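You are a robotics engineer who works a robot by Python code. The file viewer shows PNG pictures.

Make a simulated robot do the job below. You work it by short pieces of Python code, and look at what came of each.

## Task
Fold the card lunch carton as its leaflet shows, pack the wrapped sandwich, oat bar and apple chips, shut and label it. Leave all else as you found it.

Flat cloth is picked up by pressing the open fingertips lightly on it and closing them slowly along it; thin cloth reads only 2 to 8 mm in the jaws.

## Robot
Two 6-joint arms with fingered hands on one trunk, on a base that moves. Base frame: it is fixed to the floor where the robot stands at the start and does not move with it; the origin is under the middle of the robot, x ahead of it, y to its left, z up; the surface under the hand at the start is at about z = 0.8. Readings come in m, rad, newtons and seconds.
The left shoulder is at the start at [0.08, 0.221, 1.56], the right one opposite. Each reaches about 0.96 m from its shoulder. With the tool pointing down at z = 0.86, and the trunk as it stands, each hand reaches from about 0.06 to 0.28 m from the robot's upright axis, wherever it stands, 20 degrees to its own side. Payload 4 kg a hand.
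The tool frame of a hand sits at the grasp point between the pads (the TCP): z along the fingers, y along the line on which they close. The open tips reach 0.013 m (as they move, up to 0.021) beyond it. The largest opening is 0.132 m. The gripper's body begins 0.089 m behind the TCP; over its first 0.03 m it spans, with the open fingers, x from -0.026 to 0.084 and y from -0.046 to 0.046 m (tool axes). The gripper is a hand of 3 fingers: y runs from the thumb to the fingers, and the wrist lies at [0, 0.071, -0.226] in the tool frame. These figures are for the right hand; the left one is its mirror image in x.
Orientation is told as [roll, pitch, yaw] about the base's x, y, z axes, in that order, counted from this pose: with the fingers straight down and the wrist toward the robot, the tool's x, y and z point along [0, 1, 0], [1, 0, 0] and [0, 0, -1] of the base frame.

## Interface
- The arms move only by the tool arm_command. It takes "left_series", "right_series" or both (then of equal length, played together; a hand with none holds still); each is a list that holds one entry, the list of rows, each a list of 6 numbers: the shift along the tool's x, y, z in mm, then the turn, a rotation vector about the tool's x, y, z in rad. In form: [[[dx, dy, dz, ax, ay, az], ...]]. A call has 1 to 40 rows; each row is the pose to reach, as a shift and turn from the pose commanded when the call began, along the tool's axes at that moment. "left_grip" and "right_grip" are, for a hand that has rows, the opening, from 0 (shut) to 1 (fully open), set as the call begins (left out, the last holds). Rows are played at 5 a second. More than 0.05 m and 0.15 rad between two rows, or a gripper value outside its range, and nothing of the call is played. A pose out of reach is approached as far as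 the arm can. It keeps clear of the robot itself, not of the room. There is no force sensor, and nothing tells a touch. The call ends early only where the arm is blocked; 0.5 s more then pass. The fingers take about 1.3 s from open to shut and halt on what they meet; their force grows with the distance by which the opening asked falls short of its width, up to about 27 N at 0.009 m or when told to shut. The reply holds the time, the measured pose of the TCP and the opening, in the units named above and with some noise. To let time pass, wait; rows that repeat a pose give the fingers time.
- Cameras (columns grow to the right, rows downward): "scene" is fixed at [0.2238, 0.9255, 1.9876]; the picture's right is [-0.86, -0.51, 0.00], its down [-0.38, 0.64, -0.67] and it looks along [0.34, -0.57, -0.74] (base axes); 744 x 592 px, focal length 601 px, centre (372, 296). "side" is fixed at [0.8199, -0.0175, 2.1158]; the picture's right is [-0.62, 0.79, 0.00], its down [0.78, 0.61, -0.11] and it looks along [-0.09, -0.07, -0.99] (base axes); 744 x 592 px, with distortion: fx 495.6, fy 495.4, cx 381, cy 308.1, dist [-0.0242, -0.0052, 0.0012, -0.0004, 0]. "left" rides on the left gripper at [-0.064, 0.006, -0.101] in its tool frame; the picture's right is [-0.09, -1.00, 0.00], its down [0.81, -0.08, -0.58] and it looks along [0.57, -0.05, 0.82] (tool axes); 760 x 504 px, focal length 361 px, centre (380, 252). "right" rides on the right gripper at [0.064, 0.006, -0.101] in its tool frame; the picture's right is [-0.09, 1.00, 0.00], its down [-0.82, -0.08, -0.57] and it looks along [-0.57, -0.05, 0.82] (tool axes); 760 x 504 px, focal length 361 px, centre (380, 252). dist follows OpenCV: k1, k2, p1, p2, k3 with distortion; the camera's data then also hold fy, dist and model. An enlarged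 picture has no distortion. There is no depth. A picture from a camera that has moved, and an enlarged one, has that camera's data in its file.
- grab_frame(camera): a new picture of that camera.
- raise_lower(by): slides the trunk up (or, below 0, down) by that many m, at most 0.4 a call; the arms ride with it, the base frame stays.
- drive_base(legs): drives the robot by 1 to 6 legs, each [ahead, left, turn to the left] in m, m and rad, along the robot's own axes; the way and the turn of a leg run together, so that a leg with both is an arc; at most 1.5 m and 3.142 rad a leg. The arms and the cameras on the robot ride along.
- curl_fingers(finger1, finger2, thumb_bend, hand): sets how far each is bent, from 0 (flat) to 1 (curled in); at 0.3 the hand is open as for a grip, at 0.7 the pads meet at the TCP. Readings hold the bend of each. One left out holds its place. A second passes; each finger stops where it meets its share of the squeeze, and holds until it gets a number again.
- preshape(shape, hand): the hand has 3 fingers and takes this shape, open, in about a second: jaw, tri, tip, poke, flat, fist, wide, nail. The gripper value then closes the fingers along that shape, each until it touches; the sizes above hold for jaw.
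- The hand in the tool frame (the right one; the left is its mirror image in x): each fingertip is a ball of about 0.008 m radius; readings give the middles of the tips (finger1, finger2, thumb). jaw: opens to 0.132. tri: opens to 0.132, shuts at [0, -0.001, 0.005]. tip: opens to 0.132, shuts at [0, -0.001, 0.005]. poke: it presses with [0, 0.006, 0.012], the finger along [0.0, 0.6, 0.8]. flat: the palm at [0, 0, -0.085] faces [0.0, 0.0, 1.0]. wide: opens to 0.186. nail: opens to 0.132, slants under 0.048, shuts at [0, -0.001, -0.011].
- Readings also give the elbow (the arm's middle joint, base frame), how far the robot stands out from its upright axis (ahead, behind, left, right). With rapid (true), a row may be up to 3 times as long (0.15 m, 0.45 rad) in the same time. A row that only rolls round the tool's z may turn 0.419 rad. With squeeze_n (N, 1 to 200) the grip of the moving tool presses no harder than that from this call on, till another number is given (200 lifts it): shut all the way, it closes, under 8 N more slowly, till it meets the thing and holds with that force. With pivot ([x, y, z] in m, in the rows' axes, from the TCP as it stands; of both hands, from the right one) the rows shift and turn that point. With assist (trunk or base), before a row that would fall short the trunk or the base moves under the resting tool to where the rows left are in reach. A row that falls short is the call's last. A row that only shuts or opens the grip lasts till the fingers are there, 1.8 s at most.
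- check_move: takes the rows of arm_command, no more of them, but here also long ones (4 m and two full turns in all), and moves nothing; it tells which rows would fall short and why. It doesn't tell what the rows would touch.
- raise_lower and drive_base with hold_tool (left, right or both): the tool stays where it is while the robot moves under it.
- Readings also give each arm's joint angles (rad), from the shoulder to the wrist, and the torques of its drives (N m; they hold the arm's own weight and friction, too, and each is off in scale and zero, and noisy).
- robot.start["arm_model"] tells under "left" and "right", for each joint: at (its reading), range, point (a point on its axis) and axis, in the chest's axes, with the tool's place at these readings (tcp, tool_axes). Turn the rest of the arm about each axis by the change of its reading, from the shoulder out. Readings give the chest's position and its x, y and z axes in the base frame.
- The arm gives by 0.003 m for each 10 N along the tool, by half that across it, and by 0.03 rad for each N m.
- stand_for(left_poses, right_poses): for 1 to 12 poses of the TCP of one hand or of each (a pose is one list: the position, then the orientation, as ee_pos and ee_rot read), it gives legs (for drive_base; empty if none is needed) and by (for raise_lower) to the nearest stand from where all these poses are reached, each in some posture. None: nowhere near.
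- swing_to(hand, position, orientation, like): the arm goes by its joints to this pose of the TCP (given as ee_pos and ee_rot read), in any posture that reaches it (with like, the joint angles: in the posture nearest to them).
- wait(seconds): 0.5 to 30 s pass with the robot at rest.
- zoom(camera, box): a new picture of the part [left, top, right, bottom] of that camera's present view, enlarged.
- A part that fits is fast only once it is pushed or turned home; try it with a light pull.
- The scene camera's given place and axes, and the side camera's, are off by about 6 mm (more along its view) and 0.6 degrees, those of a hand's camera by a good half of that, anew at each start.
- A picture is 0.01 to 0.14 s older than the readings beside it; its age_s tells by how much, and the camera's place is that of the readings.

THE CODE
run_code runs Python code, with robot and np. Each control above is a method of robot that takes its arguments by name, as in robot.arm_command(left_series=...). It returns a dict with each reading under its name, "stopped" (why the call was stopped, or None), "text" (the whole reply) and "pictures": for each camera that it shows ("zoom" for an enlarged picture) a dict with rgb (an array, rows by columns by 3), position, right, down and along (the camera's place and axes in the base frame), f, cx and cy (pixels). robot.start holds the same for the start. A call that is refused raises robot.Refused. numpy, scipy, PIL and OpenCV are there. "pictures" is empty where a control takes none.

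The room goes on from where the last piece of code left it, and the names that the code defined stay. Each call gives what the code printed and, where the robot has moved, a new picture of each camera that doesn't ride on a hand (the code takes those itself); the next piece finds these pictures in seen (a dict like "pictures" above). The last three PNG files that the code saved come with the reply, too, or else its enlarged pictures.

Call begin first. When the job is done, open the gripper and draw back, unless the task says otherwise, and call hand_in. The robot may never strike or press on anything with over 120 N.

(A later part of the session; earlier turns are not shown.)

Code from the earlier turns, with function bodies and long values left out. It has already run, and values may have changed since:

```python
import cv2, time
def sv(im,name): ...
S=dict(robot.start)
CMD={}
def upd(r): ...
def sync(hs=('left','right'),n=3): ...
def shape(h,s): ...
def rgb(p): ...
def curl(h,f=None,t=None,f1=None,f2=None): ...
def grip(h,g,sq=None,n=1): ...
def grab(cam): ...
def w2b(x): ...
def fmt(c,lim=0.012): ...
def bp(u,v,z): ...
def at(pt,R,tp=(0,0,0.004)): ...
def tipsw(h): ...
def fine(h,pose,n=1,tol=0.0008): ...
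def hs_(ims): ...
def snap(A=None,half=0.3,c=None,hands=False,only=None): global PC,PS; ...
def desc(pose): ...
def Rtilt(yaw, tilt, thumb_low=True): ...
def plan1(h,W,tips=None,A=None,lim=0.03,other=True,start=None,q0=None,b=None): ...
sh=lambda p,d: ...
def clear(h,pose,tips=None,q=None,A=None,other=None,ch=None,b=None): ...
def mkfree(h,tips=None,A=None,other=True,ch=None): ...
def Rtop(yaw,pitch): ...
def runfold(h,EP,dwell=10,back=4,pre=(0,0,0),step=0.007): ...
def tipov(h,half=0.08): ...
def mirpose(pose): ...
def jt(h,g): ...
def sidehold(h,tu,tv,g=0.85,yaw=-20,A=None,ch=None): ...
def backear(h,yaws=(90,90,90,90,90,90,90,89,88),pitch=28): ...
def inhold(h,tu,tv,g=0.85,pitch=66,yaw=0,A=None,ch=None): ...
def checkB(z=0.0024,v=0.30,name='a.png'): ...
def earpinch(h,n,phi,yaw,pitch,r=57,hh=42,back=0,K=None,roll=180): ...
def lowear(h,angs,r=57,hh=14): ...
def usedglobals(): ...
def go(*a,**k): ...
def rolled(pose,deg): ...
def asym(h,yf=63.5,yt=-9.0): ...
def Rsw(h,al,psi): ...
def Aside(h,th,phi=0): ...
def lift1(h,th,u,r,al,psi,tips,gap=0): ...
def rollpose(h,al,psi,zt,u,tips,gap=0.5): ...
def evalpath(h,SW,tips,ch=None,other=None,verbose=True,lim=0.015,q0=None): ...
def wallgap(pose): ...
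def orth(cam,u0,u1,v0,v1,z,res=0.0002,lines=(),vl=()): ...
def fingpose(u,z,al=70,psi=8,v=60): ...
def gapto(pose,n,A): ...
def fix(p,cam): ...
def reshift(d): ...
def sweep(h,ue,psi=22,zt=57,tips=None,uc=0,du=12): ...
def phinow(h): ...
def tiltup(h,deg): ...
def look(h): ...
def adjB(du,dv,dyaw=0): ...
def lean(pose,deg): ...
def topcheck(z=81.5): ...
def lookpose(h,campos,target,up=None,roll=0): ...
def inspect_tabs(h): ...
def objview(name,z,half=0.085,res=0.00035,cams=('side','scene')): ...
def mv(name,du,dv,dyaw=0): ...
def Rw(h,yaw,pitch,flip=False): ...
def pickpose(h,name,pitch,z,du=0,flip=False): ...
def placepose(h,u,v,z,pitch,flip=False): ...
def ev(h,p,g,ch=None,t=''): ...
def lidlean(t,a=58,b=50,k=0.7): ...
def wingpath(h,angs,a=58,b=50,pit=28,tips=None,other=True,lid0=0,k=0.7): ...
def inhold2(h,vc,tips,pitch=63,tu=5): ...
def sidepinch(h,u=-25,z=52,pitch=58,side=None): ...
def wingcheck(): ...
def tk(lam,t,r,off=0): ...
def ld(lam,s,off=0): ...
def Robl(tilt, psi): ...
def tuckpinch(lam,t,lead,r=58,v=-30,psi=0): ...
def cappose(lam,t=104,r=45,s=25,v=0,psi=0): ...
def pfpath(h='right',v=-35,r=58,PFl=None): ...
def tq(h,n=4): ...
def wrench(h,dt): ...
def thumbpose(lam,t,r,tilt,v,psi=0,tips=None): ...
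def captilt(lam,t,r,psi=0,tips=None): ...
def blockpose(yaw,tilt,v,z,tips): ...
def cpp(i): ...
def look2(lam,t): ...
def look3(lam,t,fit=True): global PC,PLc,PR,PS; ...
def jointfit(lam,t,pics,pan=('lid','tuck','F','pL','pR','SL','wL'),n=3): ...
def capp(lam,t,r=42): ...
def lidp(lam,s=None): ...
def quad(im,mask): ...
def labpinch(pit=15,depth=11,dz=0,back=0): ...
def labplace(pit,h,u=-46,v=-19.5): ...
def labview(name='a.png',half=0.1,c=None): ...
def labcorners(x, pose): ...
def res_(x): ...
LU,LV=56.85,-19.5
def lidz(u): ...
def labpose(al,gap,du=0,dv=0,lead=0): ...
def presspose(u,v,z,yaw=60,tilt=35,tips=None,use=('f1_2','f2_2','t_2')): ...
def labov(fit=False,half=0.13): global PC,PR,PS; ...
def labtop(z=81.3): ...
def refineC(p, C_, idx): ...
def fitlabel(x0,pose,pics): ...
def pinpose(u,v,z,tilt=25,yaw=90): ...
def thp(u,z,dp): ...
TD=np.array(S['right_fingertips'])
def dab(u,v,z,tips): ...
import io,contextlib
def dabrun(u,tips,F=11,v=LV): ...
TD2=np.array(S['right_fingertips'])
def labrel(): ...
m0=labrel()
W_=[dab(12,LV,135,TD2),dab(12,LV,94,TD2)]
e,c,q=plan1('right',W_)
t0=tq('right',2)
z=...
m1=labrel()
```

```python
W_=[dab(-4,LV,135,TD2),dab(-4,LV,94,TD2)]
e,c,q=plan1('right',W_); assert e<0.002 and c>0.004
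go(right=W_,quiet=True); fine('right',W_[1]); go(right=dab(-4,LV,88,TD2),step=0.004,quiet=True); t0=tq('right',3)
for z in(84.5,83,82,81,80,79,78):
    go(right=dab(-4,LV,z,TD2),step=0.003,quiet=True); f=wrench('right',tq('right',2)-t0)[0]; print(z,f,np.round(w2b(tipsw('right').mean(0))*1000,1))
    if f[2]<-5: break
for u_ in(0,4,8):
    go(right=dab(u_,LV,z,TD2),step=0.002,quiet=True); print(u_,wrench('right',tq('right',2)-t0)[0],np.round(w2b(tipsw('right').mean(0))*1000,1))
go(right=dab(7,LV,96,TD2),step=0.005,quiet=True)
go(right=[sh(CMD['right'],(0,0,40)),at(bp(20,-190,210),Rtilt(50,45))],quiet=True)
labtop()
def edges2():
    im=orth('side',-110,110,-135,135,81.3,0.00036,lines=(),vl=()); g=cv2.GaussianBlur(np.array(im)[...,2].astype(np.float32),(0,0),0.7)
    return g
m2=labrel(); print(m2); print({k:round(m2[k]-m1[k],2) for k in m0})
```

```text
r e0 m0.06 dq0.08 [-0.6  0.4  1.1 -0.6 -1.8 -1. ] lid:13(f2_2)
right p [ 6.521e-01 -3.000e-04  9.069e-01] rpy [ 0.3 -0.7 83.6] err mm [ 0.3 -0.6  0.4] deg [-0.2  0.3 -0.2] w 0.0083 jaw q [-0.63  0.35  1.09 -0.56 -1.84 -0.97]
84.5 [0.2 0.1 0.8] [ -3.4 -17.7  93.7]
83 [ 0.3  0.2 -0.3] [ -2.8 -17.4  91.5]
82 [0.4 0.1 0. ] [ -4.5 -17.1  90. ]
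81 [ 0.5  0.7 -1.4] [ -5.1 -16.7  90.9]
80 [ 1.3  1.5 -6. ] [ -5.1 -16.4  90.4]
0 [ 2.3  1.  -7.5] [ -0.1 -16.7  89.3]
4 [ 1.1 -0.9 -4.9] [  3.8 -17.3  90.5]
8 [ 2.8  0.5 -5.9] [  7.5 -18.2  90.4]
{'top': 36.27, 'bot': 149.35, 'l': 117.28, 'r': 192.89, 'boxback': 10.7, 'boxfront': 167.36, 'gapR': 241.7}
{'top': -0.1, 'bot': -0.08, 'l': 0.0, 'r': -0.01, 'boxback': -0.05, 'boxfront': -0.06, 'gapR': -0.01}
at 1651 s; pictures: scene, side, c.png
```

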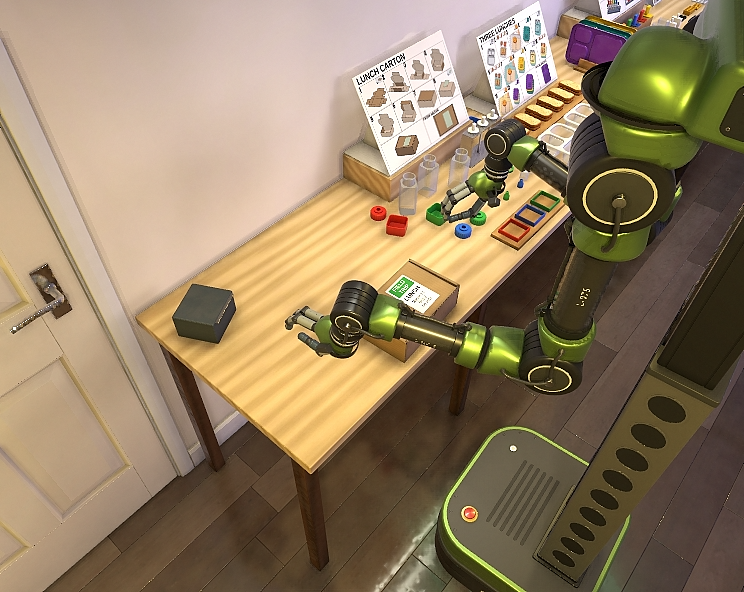

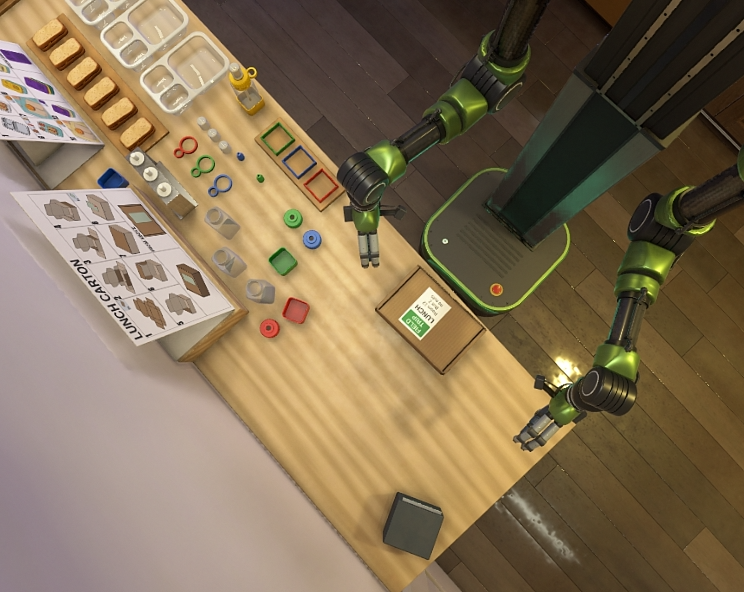

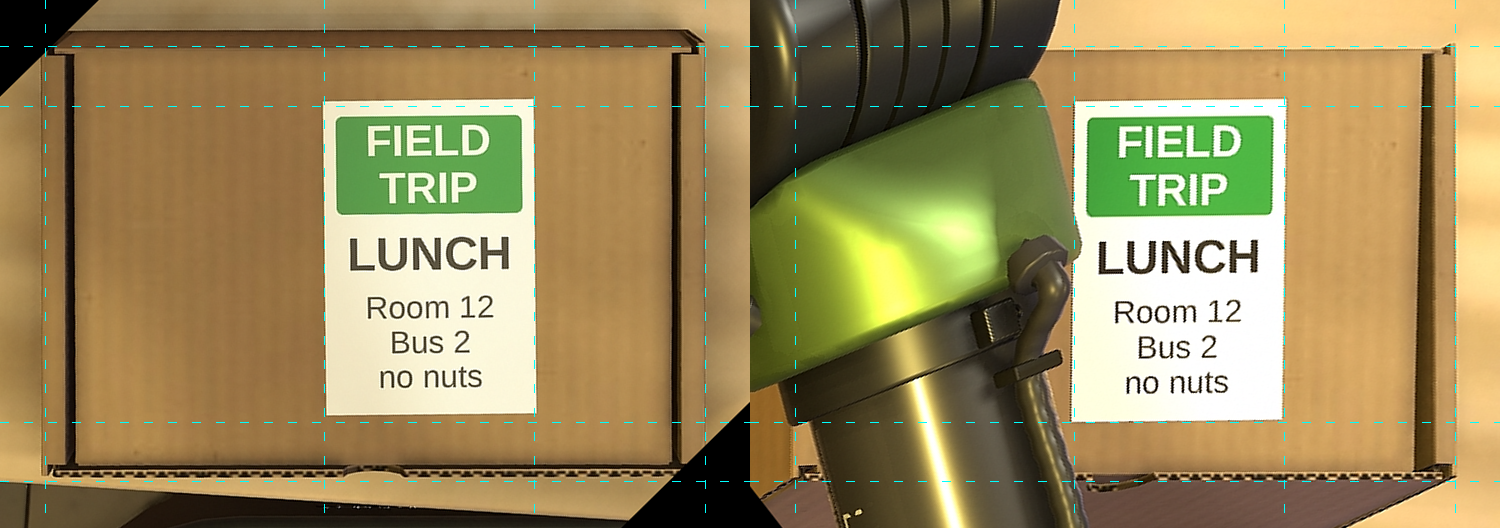

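```python
shape('right','jaw'); upd(robot.wait(seconds=1)); curl('right',f1=0.3,f2=0.3,t=0.25); upd(robot.wait(seconds=0.5)); TP2=np.array(S['right_fingertips']); print(TP2)
def padp(u,v,z,tilt=22): return at(bp(u,v,z+8),Rtilt(90,tilt),TP2[:2].mean(0))
W_=[padp(-4,LV,170),padp(-4,LV,94)]
e,c,q=plan1('right',W_); assert e<0.002 and c>0.006
print(fmt(clear('right',padp(4,LV,80),TP2.tolist(),q),0.03))
go(right=W_,quiet=True); fine('right',W_[1]); go(right=padp(-4,LV,89),step=0.004,quiet=True); t0=tq('right',3)
for z in(85,83.5,82,81,80,79,78,77,76):
    go(right=padp(-4,LV,z),step=0.003,quiet=True); f=wrench('right',tq('right',2)-t0)[0]; print(z,f,np.round(w2b(tipsw('right')[:2].mean(0))*1000,1))
    if f[2]<-6: break
for u_ in(0,4,7):
    go(right=padp(u_,LV,z),step=0.002,quiet=True); print(u_,wrench('right',tq('right',2)-t0)[0],np.round(w2b(tipsw('right')[:2].mean(0))*1000,1))
go(right=padp(6,LV,96),step=0.005,quiet=True)
W_=[sh(CMD['right'],(0,0,80)),at(bp(20,-200,220),Rtilt(50,45))]
e,c,q=plan1('right',W_); assert e<0.002 and c>0.006
go(right=W_,quiet=True)
labtop(); m3=labrel(); print(m3); print({k:round(m3[k]-m2[k],2) for k in m0})
```

```text
right jaw [[0.012, 0.0593, 0.0072], [-0.0121, 0.0595, 0.0063], [0.0, -0.0611, 0.0044]] [0.39, 0.39, 0.38] 0.1066
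right curl [[0.0118, 0.0743, 0.006], [-0.0113, 0.0734, 0.0047], [0.0003, -0.0799, 0.002]] [0.3, 0.3, 0.23] 0.139 None
[[ 0.0118  0.0743  0.006 ]
 [-0.0113  0.0734  0.0047]
 [ 0.0003 -0.0799  0.002 ]]
r e0 m0.22 dq0.04 [-0.3  0.1  1.3 -0.3 -1.6 -1.2] lid:13(f1_2)
lid:-1(f1_2) table:25(t_2) SR:28(t_0) pR:28(t_0)
right p [ 0.6452 -0.0698  0.8798] rpy [  0.1 -21.6  83.9] err mm [0.9 0.5 0.5] deg [-0.4  0.1  0.2] w 0.1391 fingers q [-0.34  0.14  1.32 -0.3  -1.57 -1.22]
85 [-0.8  0.1  0.9] [ -3.1 -19.6  95.7]
83.5 [-0.1  0.1  0. ] [ -4.3 -17.2  92.3]
82 [ 0.7  0.4 -1.4] [ -2.8 -17.5  87.9]
81 [-0.4  0.1  0. ] [ -2.7 -16.8  88.3]
80 [ 0.3  0.3 -1.2] [ -2.2 -16.6  87.6]
79 [-0.   0.5 -1.3] [ -2.7 -18.3  87.4]
78 [ 0.6 -0.3 -2.4] [ -2.3 -18.2  89.3]
77 [-0.4  1.8 -3.8] [ -3.  -18.7  87.6]
76 [ 0.1 -1.6 -6.3] [ -2.9 -19.2  85.3]
0 [ 3.5 -0.9 -7.4] [  1.1 -19.7  85.6]
4 [ 0.7 -1.4 -3. ] [  5.3 -18.2  86.5]
7 [ 0.9  1.  -3. ] [  7.1 -15.9  87.1]
r e0 m0.21 dq0.04 [ 0.1 -0.1  1.9  0.1 -1.8 -1. ] lid:27(f2_2)
{'top': 33.81, 'bot': 146.93, 'l': 117.86, 'r': 193.49, 'boxback': 8.65, 'boxfront': 167.6, 'gapR': 241.95}
{'top': -2.46, 'bot': -2.42, 'l': 0.58, 'r': 0.6, 'boxback': -2.05, 'boxfront': 0.24, 'gapR': 0.25}
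at 1686 s; pictures: scene, side, c.png
```

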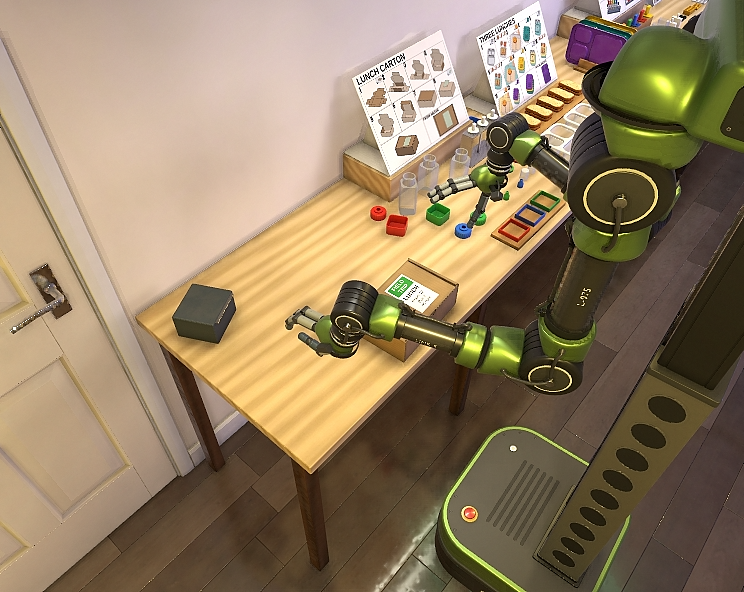

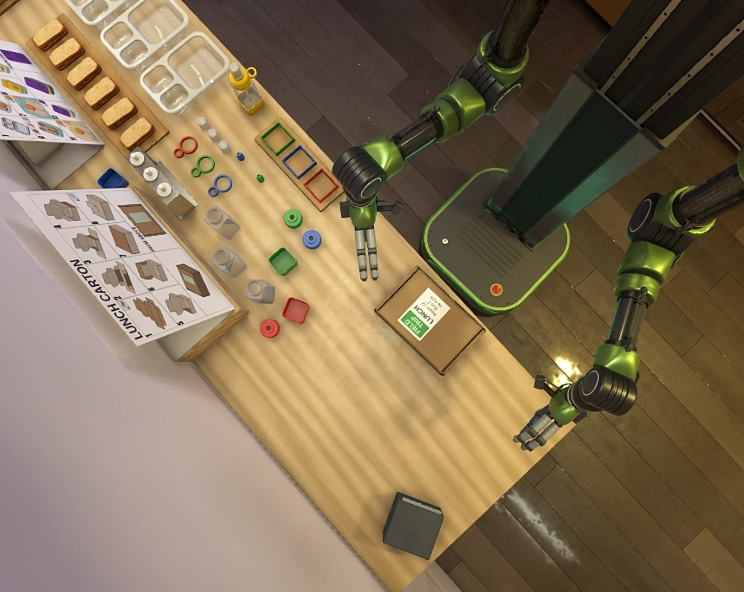

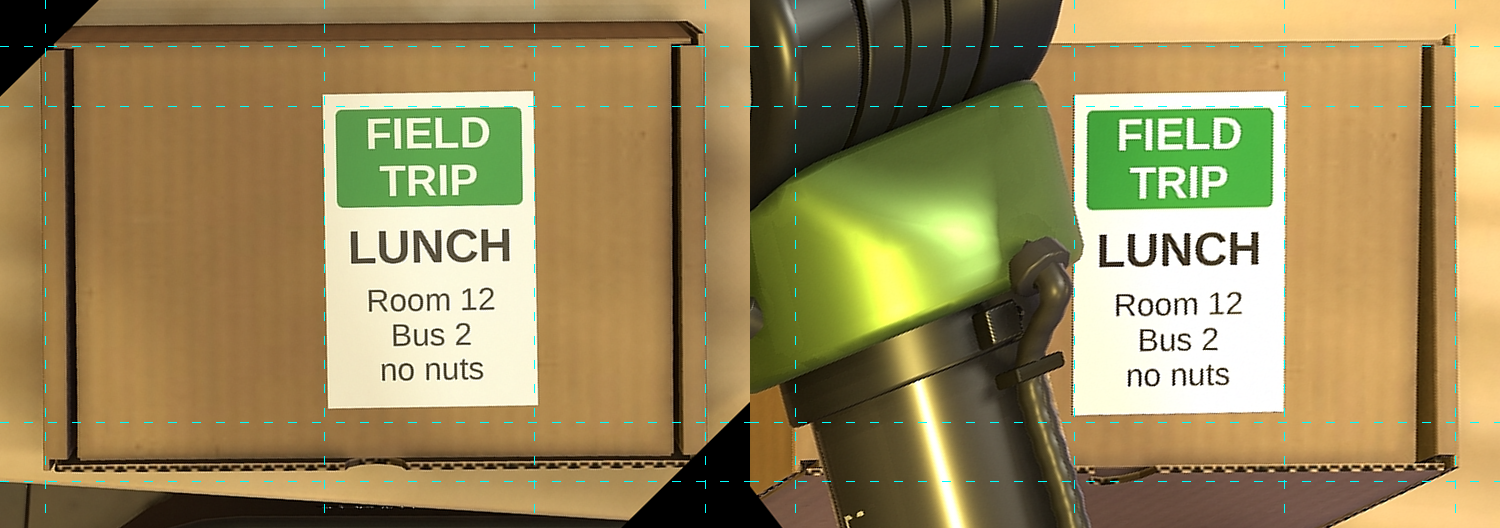

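```python
adjB(2.6,0.3,0.6)
shape('left','jaw'); shape('right','jaw')
print(desc(CMD['left']),desc(CMD['right']))
x0,y0,t0_=S['robot x, y, heading']
r=upd(robot.drive_base(legs=[[-0.25,0.0,0.0]])); print(r['stopped'],S['robot x, y, heading']); sync(n=2)
upd(robot.wait(seconds=10))
print(S['left_grip_width'],S['right_grip_width'],desc(CMD['left']),desc(CMD['right']))
sp=robot.start['pictures']; n1=grab('side'); n2=grab('scene')
sv(hs_([np.array(sp['side']['rgb']),rgb(n1)]),'a.png'); sv(hs_([np.array(sp['scene']['rgb']),rgb(n2)]),'b.png')
snap(False,half=0.17,c=bp(0,0,60))
```

```text
left jaw [[-0.0119, 0.0588, 0.0059], [0.0118, 0.0576, 0.0059], [0.0, -0.0452, 0.0057]] [0.4, 0.4, 0.45] 0.0903
right jaw [[0.0118, 0.0743, 0.0048], [-0.0119, 0.0739, 0.0053], [0.0003, -0.0751, 0.0037]] [0.3, 0.3, 0.3] 0.1312
p[ 57 319 212] z[ 0.82 -0.01 -0.57] y[ 0.57 -0.01  0.82] p[  13 -203  223] z[ 0.46  0.54 -0.71] y[0.46 0.54 0.71]
None [-0.0802, 0.0737, -0.121]
0.1306 0.1312 p[-192  314  210] z[ 0.82 -0.02 -0.57] y[ 0.57 -0.01  0.82] p[-243 -205  224] z[ 0.46  0.53 -0.71] y[0.47 0.53 0.71]
at 1702 s; pictures: scene, side, a.png, b.png, s.png
```

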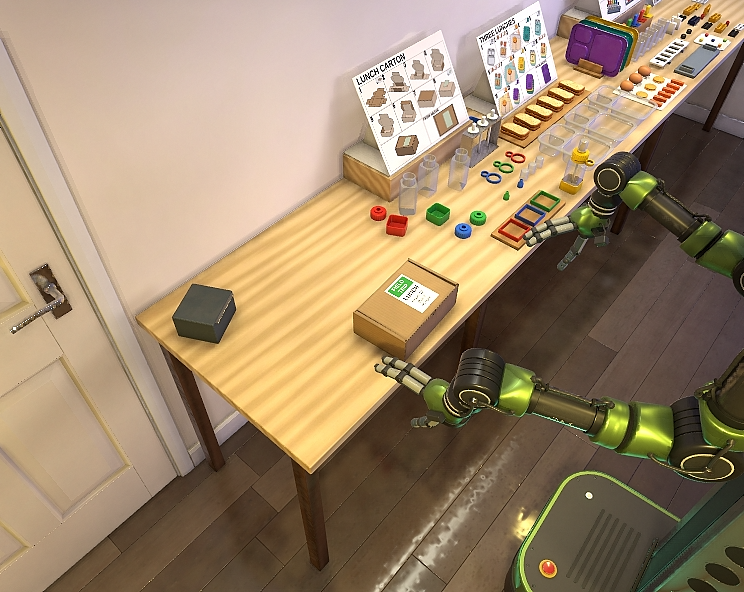

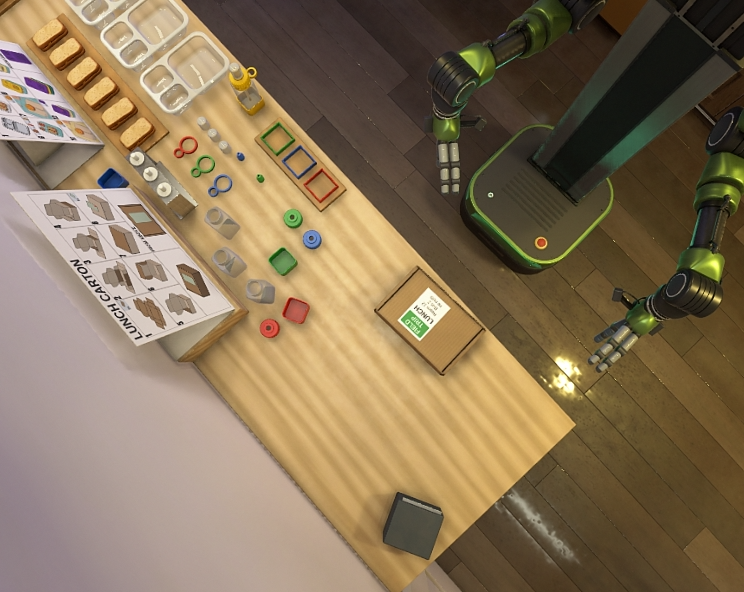

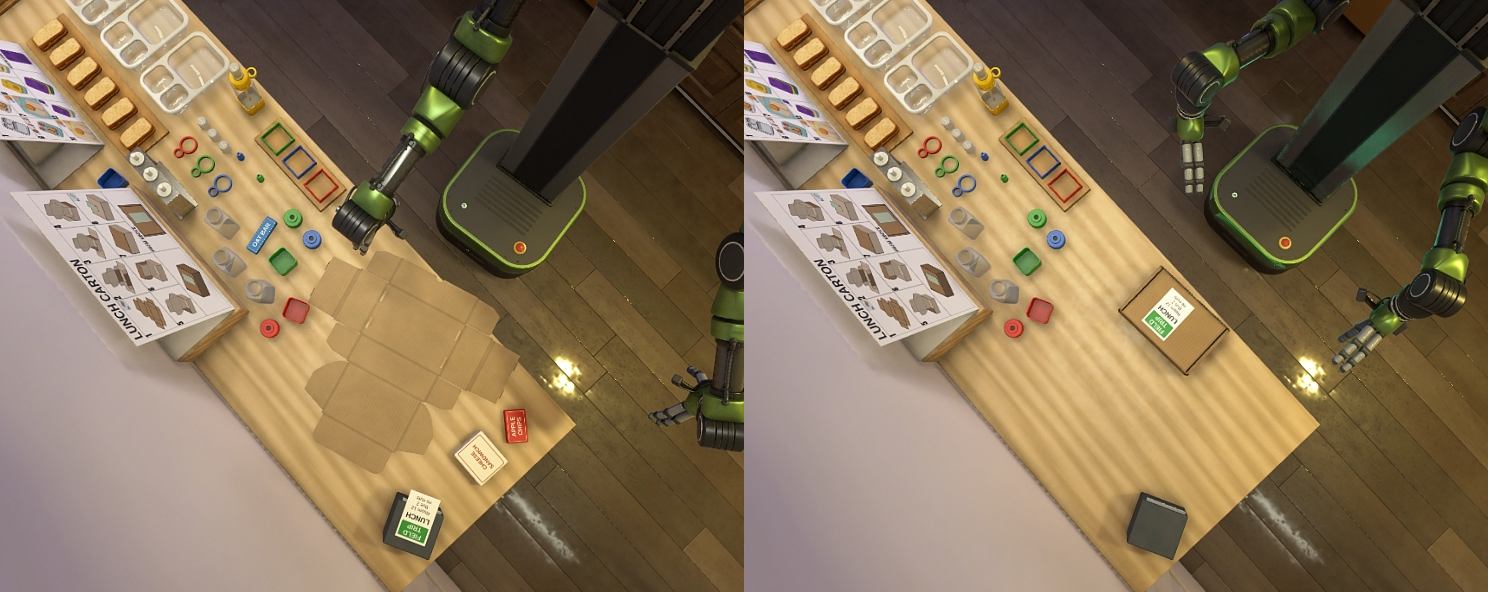

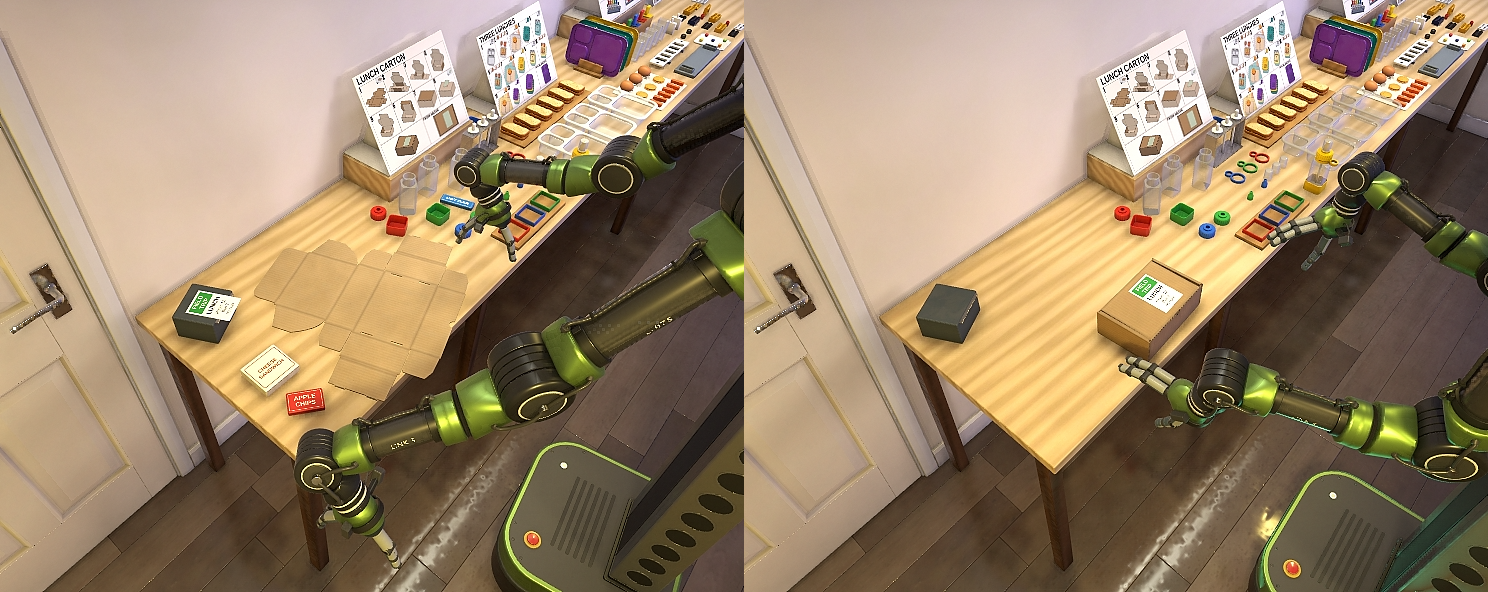

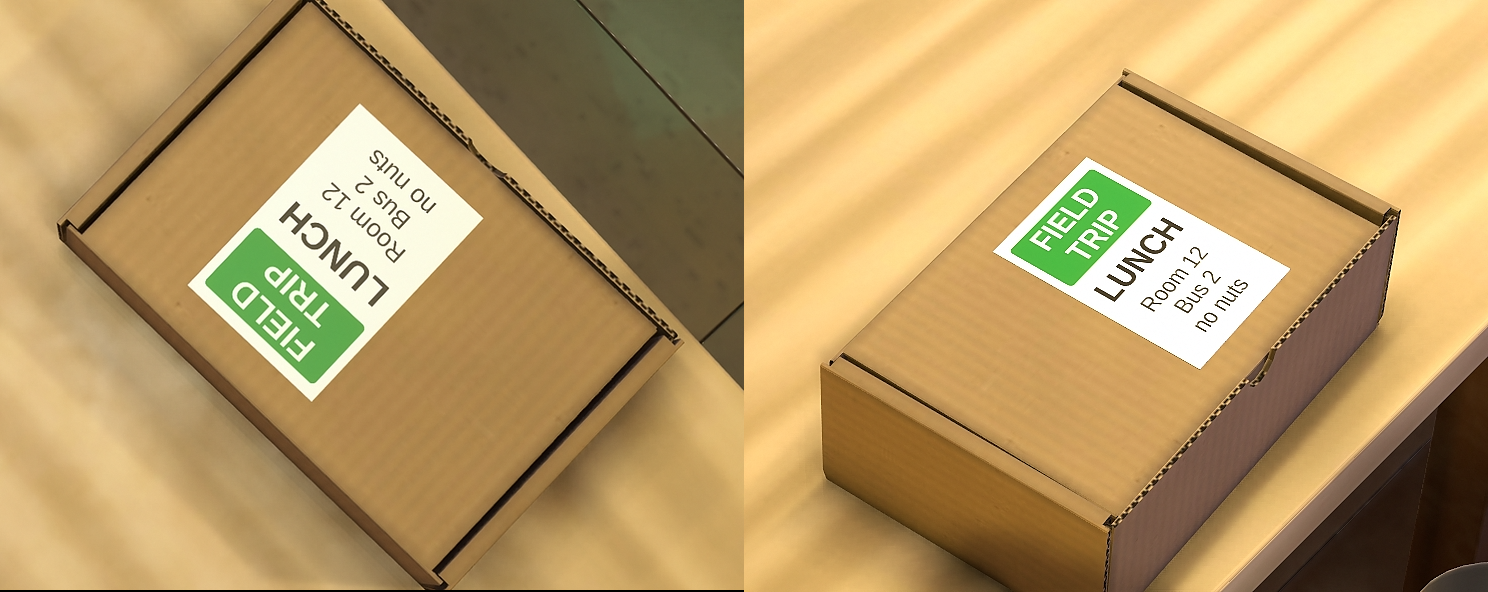

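Request:
hand_in()

```text
Handed in.
```

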